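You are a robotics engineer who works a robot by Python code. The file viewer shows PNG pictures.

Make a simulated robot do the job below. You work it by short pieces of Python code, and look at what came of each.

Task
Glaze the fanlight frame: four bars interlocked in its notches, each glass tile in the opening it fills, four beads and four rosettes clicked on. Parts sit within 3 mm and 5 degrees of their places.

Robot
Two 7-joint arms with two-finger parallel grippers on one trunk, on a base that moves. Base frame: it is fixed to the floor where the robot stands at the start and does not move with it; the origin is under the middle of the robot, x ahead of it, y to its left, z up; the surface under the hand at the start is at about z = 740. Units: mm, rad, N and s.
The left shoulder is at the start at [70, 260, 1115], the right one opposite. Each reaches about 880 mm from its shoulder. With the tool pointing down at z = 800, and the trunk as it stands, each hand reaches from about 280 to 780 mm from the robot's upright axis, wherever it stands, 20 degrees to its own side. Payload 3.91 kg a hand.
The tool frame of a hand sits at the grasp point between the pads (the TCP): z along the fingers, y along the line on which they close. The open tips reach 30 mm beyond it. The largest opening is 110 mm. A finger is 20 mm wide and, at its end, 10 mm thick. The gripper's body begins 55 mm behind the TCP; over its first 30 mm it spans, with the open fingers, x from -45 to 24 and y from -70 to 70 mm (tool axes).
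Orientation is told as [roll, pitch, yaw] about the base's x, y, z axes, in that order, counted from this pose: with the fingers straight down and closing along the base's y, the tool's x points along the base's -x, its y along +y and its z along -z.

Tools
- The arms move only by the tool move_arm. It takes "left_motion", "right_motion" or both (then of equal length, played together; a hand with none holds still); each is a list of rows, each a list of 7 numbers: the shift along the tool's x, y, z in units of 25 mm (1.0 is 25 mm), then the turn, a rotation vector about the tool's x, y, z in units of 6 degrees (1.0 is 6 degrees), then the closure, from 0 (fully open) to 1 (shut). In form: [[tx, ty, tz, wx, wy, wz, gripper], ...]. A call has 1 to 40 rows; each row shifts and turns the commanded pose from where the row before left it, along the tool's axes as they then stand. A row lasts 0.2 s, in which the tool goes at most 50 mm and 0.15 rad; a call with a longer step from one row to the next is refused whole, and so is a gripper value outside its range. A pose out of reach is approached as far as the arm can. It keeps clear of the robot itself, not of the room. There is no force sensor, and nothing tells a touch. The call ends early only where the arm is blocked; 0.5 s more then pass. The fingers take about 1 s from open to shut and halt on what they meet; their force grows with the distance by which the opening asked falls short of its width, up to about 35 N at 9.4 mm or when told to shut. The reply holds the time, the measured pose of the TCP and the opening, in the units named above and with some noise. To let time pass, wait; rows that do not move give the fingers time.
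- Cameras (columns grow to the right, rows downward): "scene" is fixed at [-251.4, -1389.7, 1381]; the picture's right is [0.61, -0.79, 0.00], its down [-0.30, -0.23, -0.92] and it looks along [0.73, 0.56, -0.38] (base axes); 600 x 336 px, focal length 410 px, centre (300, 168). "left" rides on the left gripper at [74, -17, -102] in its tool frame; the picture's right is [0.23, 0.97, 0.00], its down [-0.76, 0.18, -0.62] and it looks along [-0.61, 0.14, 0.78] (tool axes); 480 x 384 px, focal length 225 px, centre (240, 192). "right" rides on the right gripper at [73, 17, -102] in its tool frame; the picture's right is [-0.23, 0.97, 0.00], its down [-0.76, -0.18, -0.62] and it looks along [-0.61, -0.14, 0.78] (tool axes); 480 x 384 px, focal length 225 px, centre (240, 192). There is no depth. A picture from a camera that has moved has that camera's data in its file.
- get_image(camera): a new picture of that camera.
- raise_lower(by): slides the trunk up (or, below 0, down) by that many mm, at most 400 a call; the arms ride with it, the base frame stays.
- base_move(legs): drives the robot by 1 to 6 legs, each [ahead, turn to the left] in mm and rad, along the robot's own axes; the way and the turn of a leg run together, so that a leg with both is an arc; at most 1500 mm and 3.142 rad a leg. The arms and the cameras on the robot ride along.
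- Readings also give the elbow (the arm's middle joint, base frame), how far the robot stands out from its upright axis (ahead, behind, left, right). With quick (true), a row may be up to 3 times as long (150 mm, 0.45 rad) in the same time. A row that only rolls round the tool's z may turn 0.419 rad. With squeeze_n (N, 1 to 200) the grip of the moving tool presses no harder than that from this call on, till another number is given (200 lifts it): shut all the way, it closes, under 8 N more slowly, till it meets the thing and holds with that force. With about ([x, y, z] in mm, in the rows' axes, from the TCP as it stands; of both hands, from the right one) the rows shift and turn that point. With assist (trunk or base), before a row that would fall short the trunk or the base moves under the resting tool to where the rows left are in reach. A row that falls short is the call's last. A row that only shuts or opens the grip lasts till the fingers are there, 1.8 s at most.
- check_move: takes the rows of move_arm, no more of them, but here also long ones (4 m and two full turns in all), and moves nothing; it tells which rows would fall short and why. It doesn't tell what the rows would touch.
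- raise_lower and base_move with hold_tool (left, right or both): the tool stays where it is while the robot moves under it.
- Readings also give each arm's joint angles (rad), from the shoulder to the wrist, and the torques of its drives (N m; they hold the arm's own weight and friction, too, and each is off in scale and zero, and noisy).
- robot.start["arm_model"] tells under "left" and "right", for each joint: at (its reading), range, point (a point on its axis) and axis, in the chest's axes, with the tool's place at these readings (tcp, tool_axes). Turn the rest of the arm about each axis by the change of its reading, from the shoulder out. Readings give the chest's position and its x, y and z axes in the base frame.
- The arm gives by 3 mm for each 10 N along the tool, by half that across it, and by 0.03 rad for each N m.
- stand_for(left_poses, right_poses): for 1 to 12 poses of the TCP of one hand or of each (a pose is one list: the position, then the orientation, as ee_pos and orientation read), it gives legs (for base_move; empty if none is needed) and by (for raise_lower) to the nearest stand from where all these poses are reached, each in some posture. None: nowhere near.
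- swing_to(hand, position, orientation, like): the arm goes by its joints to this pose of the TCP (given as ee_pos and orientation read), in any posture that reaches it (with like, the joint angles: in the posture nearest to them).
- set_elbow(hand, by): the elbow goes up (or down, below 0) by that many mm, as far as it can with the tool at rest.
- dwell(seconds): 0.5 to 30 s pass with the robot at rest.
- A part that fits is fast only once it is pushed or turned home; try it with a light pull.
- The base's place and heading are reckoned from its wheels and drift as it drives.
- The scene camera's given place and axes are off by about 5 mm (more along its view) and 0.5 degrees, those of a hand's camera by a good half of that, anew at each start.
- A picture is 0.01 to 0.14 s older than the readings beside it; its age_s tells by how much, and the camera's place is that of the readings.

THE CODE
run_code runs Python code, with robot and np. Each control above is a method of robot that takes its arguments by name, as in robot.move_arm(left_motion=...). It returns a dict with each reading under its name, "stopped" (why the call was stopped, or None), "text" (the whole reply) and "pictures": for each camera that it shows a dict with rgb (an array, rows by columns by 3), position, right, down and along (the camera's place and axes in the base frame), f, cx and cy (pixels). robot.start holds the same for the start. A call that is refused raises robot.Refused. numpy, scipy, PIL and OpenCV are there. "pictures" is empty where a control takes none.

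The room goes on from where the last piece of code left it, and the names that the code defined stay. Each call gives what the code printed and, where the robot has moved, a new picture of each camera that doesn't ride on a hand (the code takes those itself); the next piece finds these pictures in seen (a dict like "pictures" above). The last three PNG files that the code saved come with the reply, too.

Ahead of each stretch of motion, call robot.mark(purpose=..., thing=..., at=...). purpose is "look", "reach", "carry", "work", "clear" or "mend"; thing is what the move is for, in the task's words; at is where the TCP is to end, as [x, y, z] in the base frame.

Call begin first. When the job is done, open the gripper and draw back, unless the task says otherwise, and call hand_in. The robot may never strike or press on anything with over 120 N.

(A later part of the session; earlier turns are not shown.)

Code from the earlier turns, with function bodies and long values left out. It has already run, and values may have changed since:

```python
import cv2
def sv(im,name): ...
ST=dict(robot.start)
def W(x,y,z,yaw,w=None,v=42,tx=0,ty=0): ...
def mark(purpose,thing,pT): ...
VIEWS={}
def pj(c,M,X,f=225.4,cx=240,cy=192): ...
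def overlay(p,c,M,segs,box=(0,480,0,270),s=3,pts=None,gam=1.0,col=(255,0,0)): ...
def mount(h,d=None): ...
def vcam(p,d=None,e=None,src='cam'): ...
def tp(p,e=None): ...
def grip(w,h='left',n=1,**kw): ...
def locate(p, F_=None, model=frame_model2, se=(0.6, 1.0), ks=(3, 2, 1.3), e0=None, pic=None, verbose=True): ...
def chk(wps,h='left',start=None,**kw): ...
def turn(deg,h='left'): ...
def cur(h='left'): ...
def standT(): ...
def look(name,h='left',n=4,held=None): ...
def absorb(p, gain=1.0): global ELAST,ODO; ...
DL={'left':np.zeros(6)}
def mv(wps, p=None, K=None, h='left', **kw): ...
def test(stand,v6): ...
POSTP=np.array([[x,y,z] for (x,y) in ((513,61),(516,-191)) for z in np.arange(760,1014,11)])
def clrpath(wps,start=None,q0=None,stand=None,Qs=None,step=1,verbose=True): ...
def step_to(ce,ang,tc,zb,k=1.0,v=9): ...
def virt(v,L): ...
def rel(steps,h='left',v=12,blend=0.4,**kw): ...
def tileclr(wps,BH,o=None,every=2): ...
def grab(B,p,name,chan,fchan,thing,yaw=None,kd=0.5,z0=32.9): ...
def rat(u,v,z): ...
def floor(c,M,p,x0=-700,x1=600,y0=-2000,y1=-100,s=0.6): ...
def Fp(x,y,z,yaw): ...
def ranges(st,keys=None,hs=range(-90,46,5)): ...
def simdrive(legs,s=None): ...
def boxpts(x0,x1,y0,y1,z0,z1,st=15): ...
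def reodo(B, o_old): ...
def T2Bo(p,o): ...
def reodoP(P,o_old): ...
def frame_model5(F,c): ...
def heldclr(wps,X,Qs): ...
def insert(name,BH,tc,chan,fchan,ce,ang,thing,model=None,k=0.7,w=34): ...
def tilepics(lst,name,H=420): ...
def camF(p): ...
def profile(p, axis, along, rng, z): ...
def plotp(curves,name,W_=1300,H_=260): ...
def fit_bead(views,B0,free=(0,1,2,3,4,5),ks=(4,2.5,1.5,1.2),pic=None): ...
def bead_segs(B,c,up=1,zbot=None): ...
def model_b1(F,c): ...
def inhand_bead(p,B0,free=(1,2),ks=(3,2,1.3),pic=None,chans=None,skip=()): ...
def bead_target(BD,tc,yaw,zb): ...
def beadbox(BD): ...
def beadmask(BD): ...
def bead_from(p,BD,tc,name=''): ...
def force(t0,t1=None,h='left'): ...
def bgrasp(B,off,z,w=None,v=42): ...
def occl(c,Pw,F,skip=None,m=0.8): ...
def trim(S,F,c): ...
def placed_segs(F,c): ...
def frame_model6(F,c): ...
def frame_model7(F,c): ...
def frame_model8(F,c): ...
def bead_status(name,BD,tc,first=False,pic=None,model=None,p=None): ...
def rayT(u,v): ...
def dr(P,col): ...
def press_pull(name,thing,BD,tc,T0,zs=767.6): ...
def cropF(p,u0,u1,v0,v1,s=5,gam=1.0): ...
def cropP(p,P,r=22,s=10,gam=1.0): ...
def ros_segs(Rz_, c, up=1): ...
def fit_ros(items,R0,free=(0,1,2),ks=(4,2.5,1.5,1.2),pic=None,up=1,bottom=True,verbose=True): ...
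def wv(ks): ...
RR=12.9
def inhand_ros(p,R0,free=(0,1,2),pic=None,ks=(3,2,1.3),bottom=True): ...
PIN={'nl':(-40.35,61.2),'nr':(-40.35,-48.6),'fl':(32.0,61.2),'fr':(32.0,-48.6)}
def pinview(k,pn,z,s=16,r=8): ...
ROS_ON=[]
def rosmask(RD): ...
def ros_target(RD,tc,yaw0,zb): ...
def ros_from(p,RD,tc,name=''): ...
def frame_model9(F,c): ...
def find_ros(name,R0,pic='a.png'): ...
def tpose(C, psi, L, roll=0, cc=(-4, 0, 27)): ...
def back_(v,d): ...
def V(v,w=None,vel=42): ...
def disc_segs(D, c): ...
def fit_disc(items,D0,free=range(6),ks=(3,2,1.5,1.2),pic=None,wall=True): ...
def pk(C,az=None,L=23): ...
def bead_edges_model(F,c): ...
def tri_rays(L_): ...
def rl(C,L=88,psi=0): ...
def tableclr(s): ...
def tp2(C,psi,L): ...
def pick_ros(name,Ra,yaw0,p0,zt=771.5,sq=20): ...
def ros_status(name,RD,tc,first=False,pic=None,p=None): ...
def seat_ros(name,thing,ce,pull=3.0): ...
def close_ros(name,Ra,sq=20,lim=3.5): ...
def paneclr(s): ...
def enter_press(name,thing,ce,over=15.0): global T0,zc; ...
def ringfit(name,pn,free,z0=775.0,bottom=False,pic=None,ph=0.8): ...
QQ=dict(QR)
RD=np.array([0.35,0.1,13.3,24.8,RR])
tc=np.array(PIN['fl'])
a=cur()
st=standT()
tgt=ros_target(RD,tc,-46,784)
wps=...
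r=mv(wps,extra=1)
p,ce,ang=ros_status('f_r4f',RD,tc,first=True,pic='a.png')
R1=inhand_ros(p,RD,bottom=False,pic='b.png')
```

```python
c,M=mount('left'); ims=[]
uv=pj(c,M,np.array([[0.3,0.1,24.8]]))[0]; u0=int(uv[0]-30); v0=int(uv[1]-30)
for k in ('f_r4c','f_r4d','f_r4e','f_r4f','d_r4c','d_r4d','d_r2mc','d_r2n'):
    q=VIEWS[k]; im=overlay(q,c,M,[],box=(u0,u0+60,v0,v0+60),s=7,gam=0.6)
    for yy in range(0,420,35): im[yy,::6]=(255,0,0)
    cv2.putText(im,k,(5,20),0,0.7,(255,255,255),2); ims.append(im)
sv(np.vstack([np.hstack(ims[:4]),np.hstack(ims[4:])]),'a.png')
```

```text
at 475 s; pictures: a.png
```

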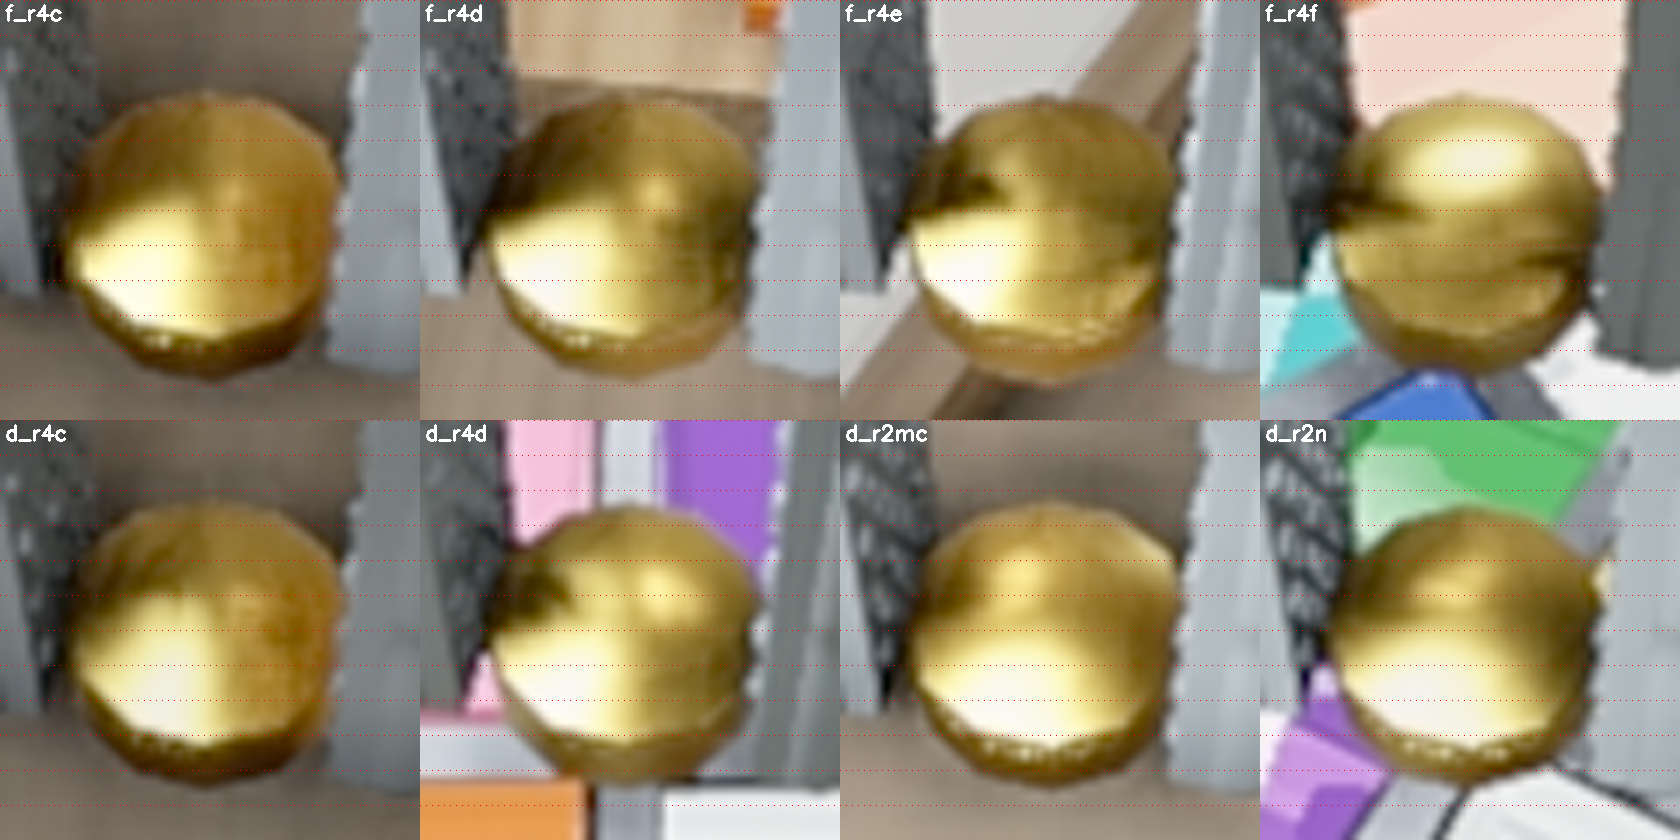

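```python
absorb(p)
step_to(ce,ang,tc,775.5,k=1.0,v=8)
p,ce,ang=ros_status('f_r4g',RD,tc,pic='a.png')
```

```text
rows 3 err [-1.8, -1.08, -1.02, -0.06, 0.21, 0.28]
left t 476.0 T [ 605.57 -547.3   806.3   -45.96    0.21    0.28] w 25.4 q [1.714, 1.119, -2.154, 1.618, -1.122, 0.04, 1.203] elb [ 403. -495. 1173.] chest 1165.9
locate e [ 0.8  -0.14  0.04  0.81  1.36 -0.83] sd [0.06 0.07 0.06 0.91 1.13 0.4 ] n 304 med|r| 0.25
f_r4g off [-0.53 -0.21] ang -0.18 z bottom 774.06 tilt [0.24 0.38] w 25.4
at 476 s; pictures: scene, a.png
```

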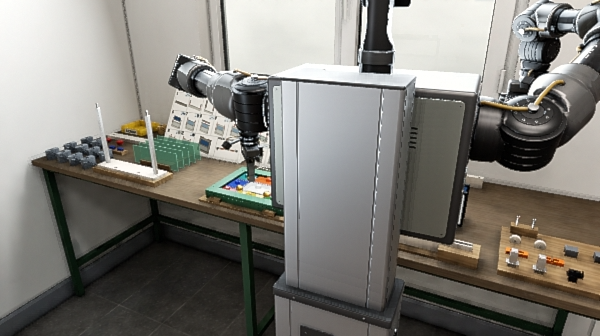

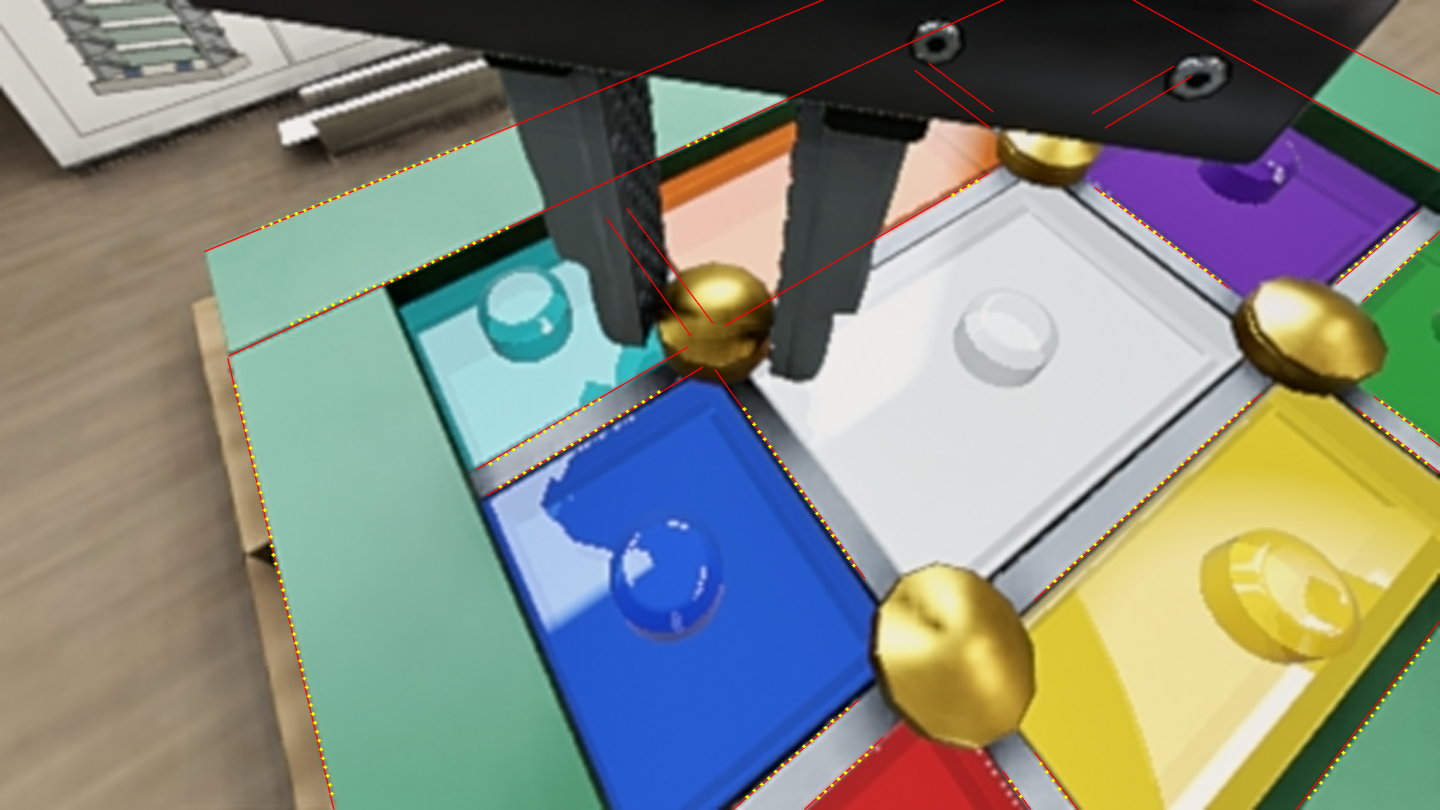

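```python
T0=np.array(ST['left_joint torques']); d=(tc-ce[:2])*0.7
rel([(d[0],d[1],-1.2),(d[0],d[1],769.6-ce[2])],v=4,extra=1); print('entry',force(T0)); T1=np.array(ST['left_joint torques'])
p,ce,ang=ros_status('f_r4_in',RD,tc)
if ce[2]<771:
    T0=(T0+T1)/2; z0=ce[2]; dn=z0-767.2+11.0; zc=z0-dn
    mark('work','rosette 4: press home',cur())
    rel([(0,0,-3),(0,0,-dn)],v=5,extra=2,squeeze_n=200); print('press',force(T0),'dn',dn)
    p,ce,ang=ros_status('f_r4_pr',RD,tc,pic='a.png'); inhand_ros(p,RD,bottom=False,pic='b.png')
    print(tp(p,p['e'])); ringfit('f_r4_pr','fl',(2,3)); ringfit('f_r4_pr','nl',(2,3))
```

```text
rows 3 err [0.59, 0.85, -0.54, -0.17, 0.21, 0.2]
left t 477.1 T [ 606.53 -546.29  801.3   -46.13    0.21    0.2 ] w 25.4 q [1.703, 1.121, -2.154, 1.614, -1.11, 0.037, 1.197] elb [ 402. -491. 1172.] chest 1166.0
entry [-1.3   0.83  0.72 -0.06  0.03  0.02]
locate e [-0.04  0.14  0.57  0.52  0.58  0.15] sd [0.06 0.07 0.06 0.87 1.13 0.46] n 293 med|r| 0.29
f_r4_in off [-1.16  0.32] ang -0.18 z bottom 769.64 tilt [0.24 0.31] w 25.4
rows 6 err [0.15, -0.24, 10.24, 0.06, 0.44, -0.05]
left t 478.4 T [ 606.68 -546.53  798.1   -46.07    0.44   -0.05] w 25.2 q [1.686, 1.114, -2.15, 1.6, -1.098, 0.033, 1.192] elb [ 401. -498. 1172.] chest 1165.0
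press [  1.28  -1.13 -23.24  -0.13  -0.03   0.02] dn 13.440515193119836
locate e [ 0.35 -0.09  0.21 -0.07  1.13 -0.12] sd [0.05 0.07 0.05 0.88 1.14 0.52] n 278 med|r| 0.31
f_r4_pr off [-0.48 -0.03] ang -0.15 z bottom 766.77 tilt [0.45 0.03] w 25.2
rosette [-0.21  0.33 14.05 24.8  12.9 ] n 51 rms 0.31
[ 606.97 -546.34  799.57  -46.08    0.45    0.03]
f_r4_pr fl dxy [0. 0.] ring z 775.21 phi 0.4 rms 0.42
f_r4_pr nl dxy [0. 0.] ring z 775.46 phi -0.4 rms 0.28
at 478 s; pictures: scene, a.png, b.png
```

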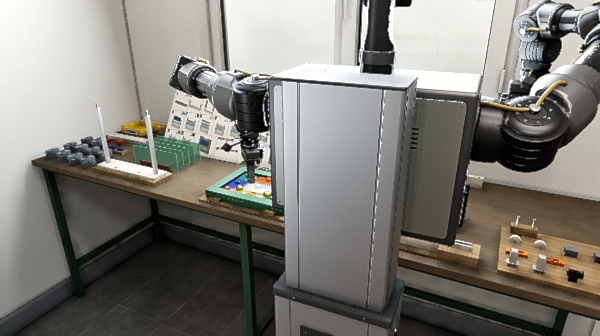

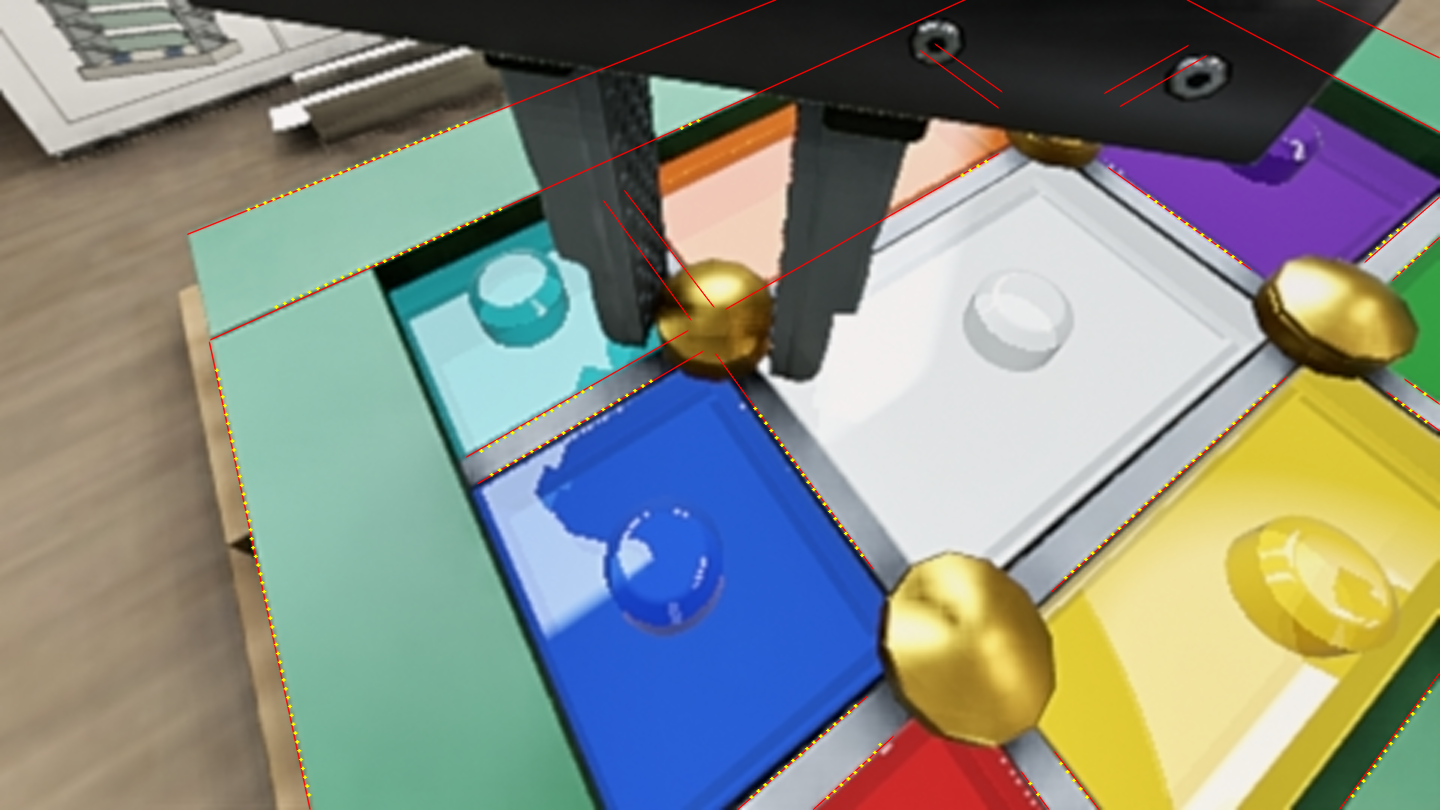

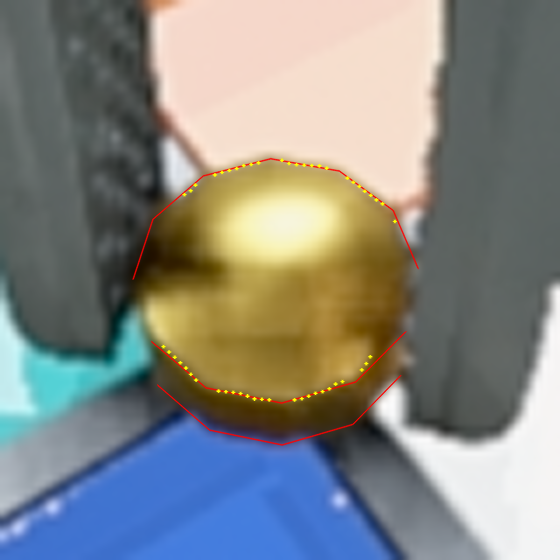

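```python
mark('work','rosette 4: light pull to check the click',cur())
zp=ce[2]; up=zp-zc+2.2
rel([(0,0,7),(0,0,up)],v=5,extra=2); print('pull',force(T0),'up',up)
p,ce,ang=ros_status('f_r4_pu',RD,tc,pic='a.png'); inhand_ros(p,RD,bottom=False,pic='b.png'); print(tp(p,p['e']), 'rise',ce[2]-zp)
ringfit('f_r4_pu','fl',(2,3)); ringfit('f_r4_pu','nl',(2,3))
```

```text
rows 6 err [0.14, 0.17, -12.67, -0.11, 0.05, 0.28]
left t 479.7 T [ 606.82 -546.36  798.2   -46.19    0.05    0.28] w 24.9 q [1.691, 1.121, -2.145, 1.609, -1.108, 0.033, 1.194] elb [ 404. -497. 1170.] chest 1164.5
pull [ 0.15  4.8   9.16  0.   -0.01 -0.  ] up 12.772746794411727
locate e [ 1.    0.06  0.8   3.13  2.4  -0.06] sd [0.05 0.06 0.05 0.87 1.13 0.44] n 268 med|r| 0.18
f_r4_pu off [-0.55 -0.01] ang -0.29 z bottom 766.92 tilt [0.25 0.42] w 24.9
rosette [-0.19  0.35 13.81 24.8  12.9 ] n 49 rms 0.29
[ 607.13 -546.21  799.72  -46.22    0.25    0.42] rise 0.1479958098930183
f_r4_pu fl dxy [0. 0.] ring z 775.24 phi 0.3 rms 0.42
f_r4_pu nl dxy [0. 0.] ring z 775.51 phi 0.1 rms 0.24
at 480 s; pictures: scene, a.png, b.png
```

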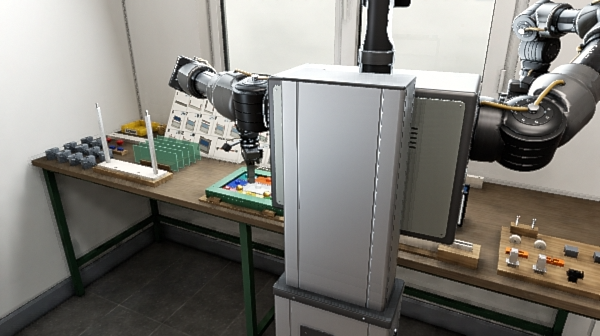

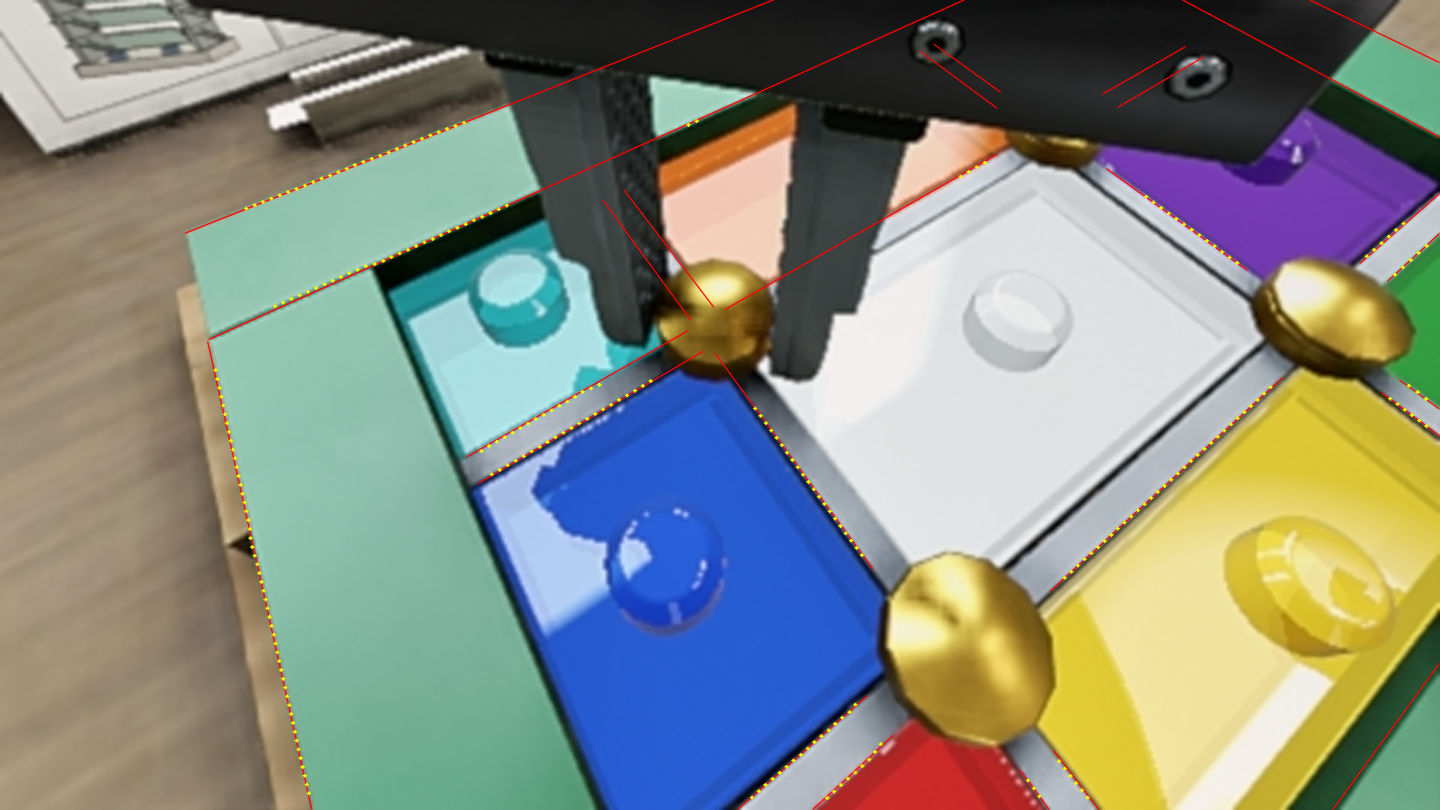

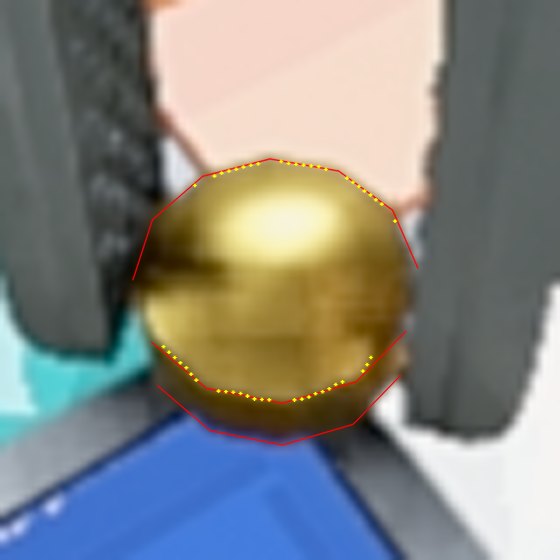

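```python
end=np.array([588,-505,945,-88,0,0.])
mark('clear','rosette 4: let go and draw back from the frame',end)
grip(33); DL['left']=np.zeros(6); ROS_ON.append('fl')
p=look('f_r4_op'); locate(p,se=(1.5,1.5,0.9,2,2,3),ks=(2.5,1.5,1.2),model=frame_model9,verbose=False); print(tp(p,p['e'])); ringfit('f_r4_op','fl',(2,3)); ringfit('f_r4_op','nl',(2,3))
a=cur()
wps=[W(a[0],a[1],824,a[3],w=33,v=18),W(602,-535,870,-56,w=70,v=35),V(end,w=110,vel=35)]
print(chk(wps)); o=clrpath(wps,Qs=dict(QQ,post=POSTP))
r=mv(wps,extra=2)
p=look('fin',n=6)
locate(p,se=(6,6,0.9,1.2,1.2,10),ks=(6,4),model=lambda F,c: placed_segs(F,c),verbose=False)
locate(p,se=(6,6,0.9,1.2,1.2,10),ks=(3,2,1.5,1.2),e0=p['e'],model=frame_model9,pic='b.png')
c,M=vcam(p,None,p['e'],'avg'); sv(overlay(p,c,M,[],box=(80,400,0,270),s=4),'a.png')
for k in PIN: ringfit('fin',k,(2,3))
```

```text
left t 480.5 T [ 606.52 -545.88  802.2   -46.19    0.05    0.28] w 33.0 q [1.695, 1.121, -2.145, 1.604, -1.112, 0.038, 1.189] elb [ 402. -497. 1173.] chest 1164.7
[ 607.33 -544.41  801.49  -46.13    0.16    0.29]
f_r4_op fl dxy [0. 0.] ring z 775.10 phi 1.4 rms 0.57
f_r4_op nl dxy [0. 0.] ring z 775.55 phi -0.1 rms 0.31
(9, 'every row is in reach')
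bad [] maxq2 1.22 margin [0.83, 1.34, 0.36, 0.86, 0.01, 1.83, 1.85] wall 866
   {'upr': [643, 534, 524, 531, 518], 'panes': [488, 474, 446, 435, 407], 'sill': [570, 362, 353, 361, 336], 'card': [486, 277, 237, 192, 158], 'jig': [391, 470, 432, 409, 376], 'post': [288, 293, 294, 281, 213]} end q [2.14, 1.22, -2.21, 1.63, -1.46, 0.18, 0.34] P [[354, -481, 1232], [584, -518, 1211], [588, -505, 1135]]
rows 11 err [-1.25, -0.07, -1.9, 0.39, 0.06, 0.0]
left t 482.8 T [ 586.75 -505.07  943.1   -87.61    0.06    0.  ] w 110.0 q [2.128, 1.222, -2.194, 1.639, -1.464, 0.173, 0.356] elb [ 353. -481. 1232.] chest 1164.6
locate e [ 1.28  0.69  0.88 -0.44 -0.47  1.5 ] sd [0.23 0.2  0.19 1.   1.1  0.73] n 354 med|r| 0.13
fin nl dxy [0. 0.] ring z 774.62 phi -4.5 rms 0.31
fin nr dxy [0. 0.] ring z 774.75 phi -3.3 rms 0.35
fin fl dxy [0. 0.] ring z 774.80 phi 0.1 rms 0.40
fin fr dxy [0. 0.] ring z 775.14 phi -3.8 rms 0.29
at 483 s; pictures: scene, b.png, a.png
```

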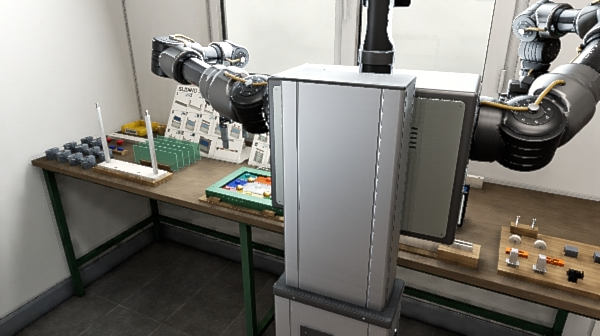

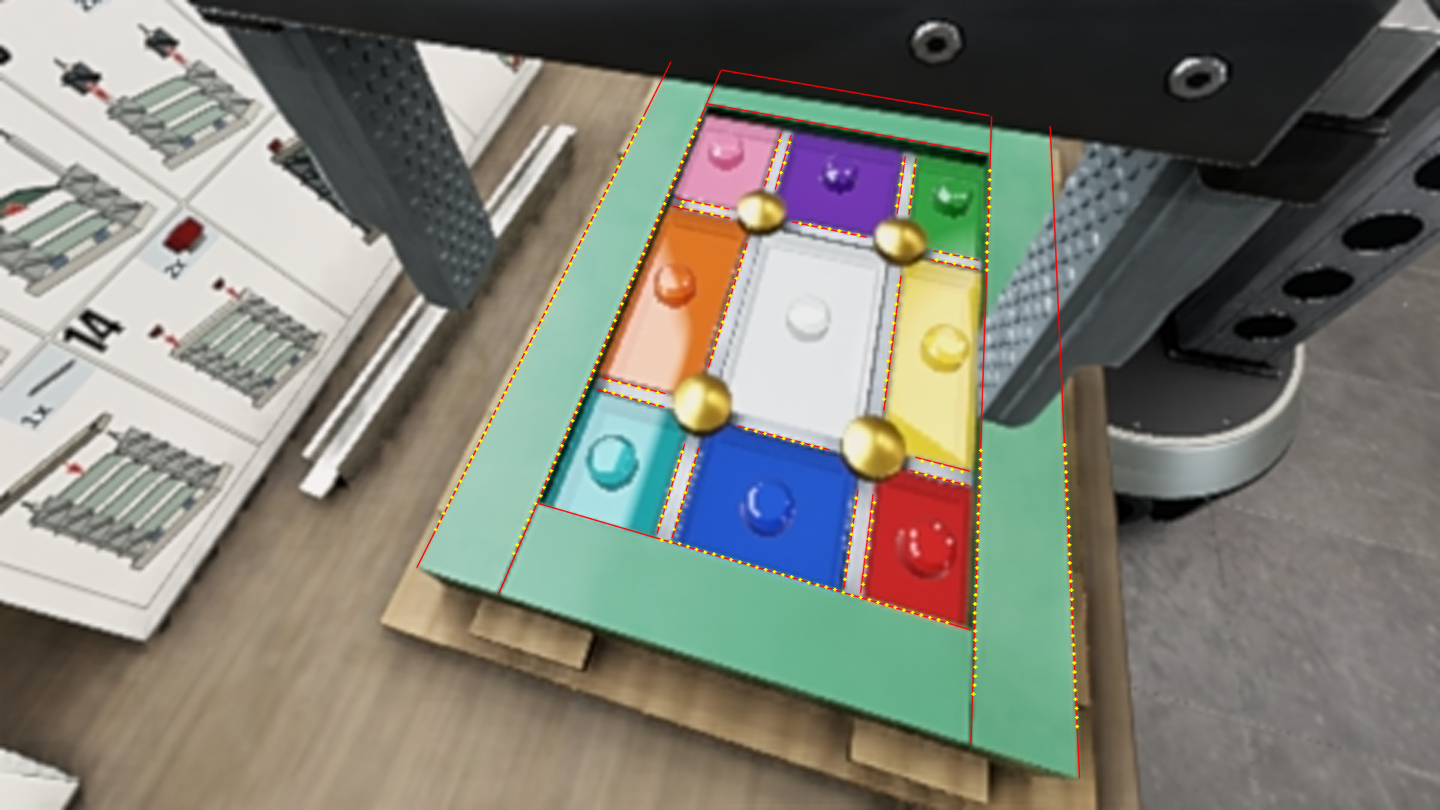

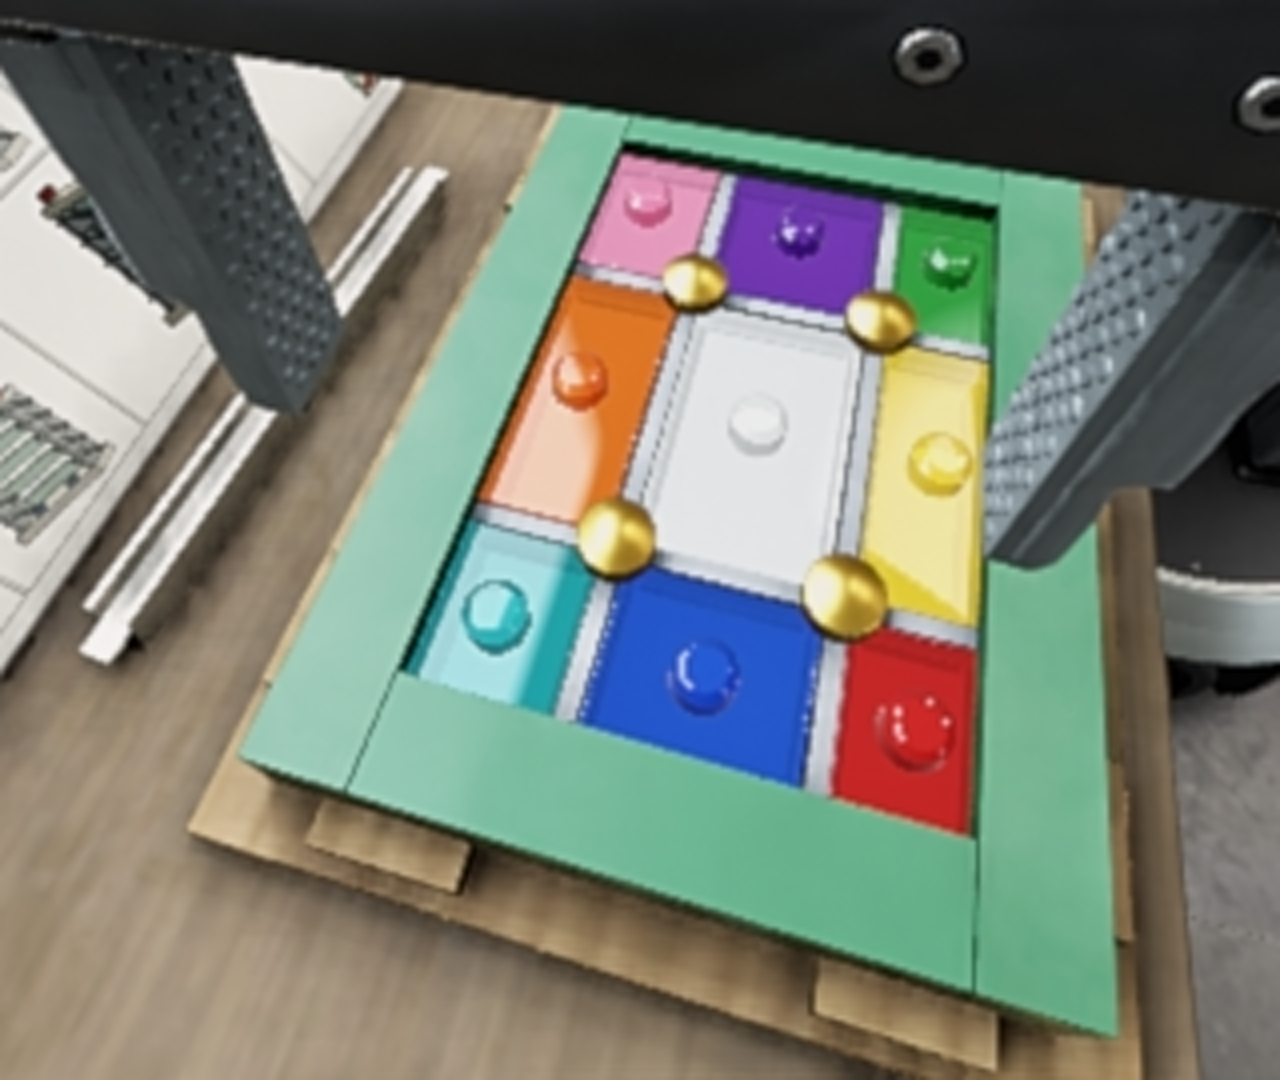

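```python
s0=np.asarray(robot.start['pictures']['scene']['rgb']); s1=np.mean([np.asarray(robot.get_image(camera='scene')['pictures']['scene']['rgb'],float) for i in range(4)],0).astype(np.uint8)
up_=lambda im: cv2.resize(im,None,fx=2.4,fy=2.4,interpolation=cv2.INTER_CUBIC)
sv(np.vstack([up_(s0[60:330]),up_(s1[60:330])]),'a.png')
pr=robot.get_image(camera='right')['pictures']['right']; sv(np.ascontiguousarray(cv2.resize(np.asarray(pr['rgb']),None,fx=2,fy=2)[::-1,::-1]),'b.png')
print(ST['left_width'],ST['right_width'],cur())
```

```text
110.0 110.0 [ 586.75 -505.07  943.1   -87.61    0.06    0.  ]
at 483 s; pictures: a.png, b.png
```

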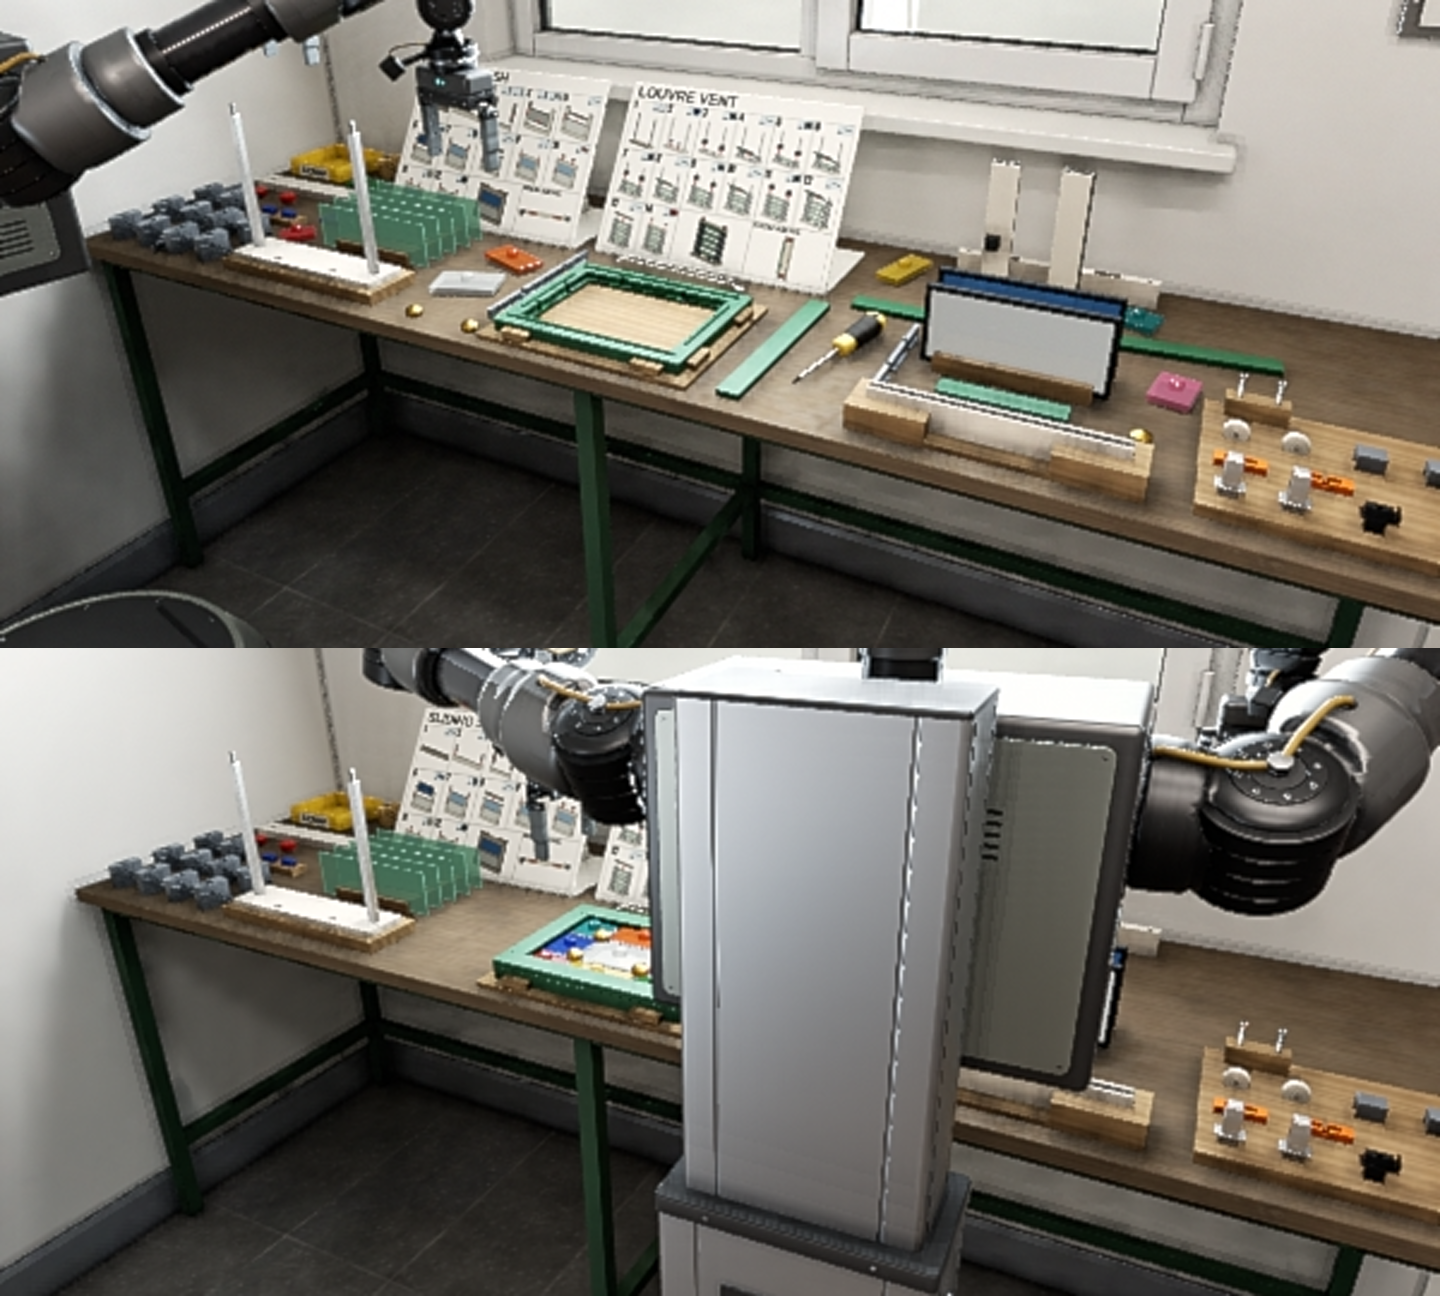

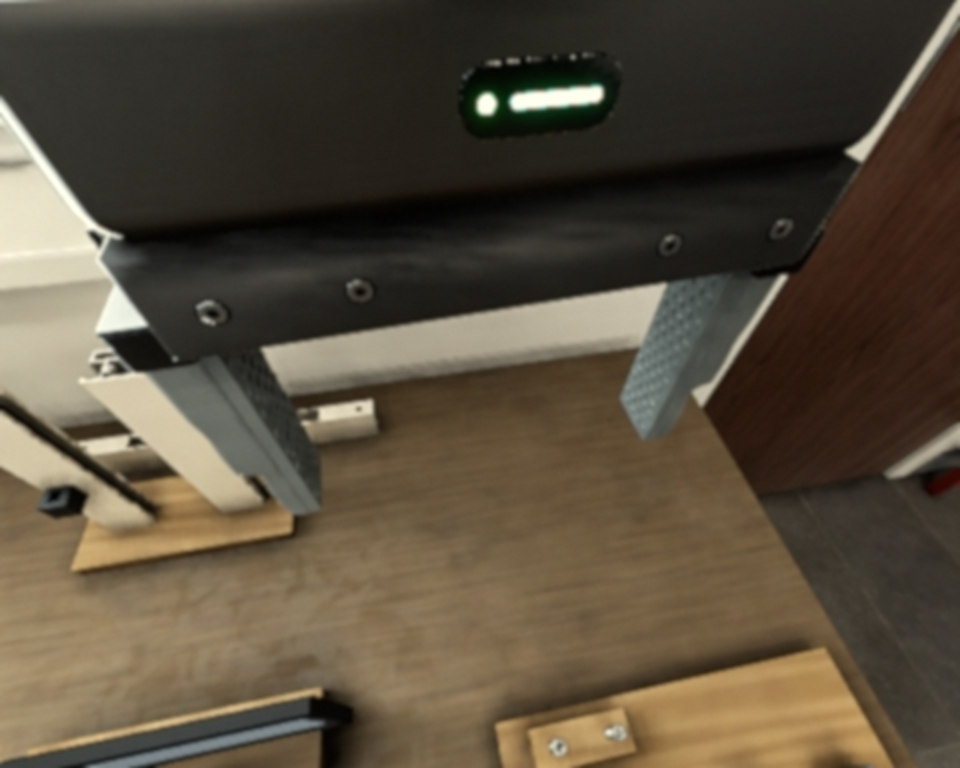

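Request:
hand_in()

```text
Handed in.
```

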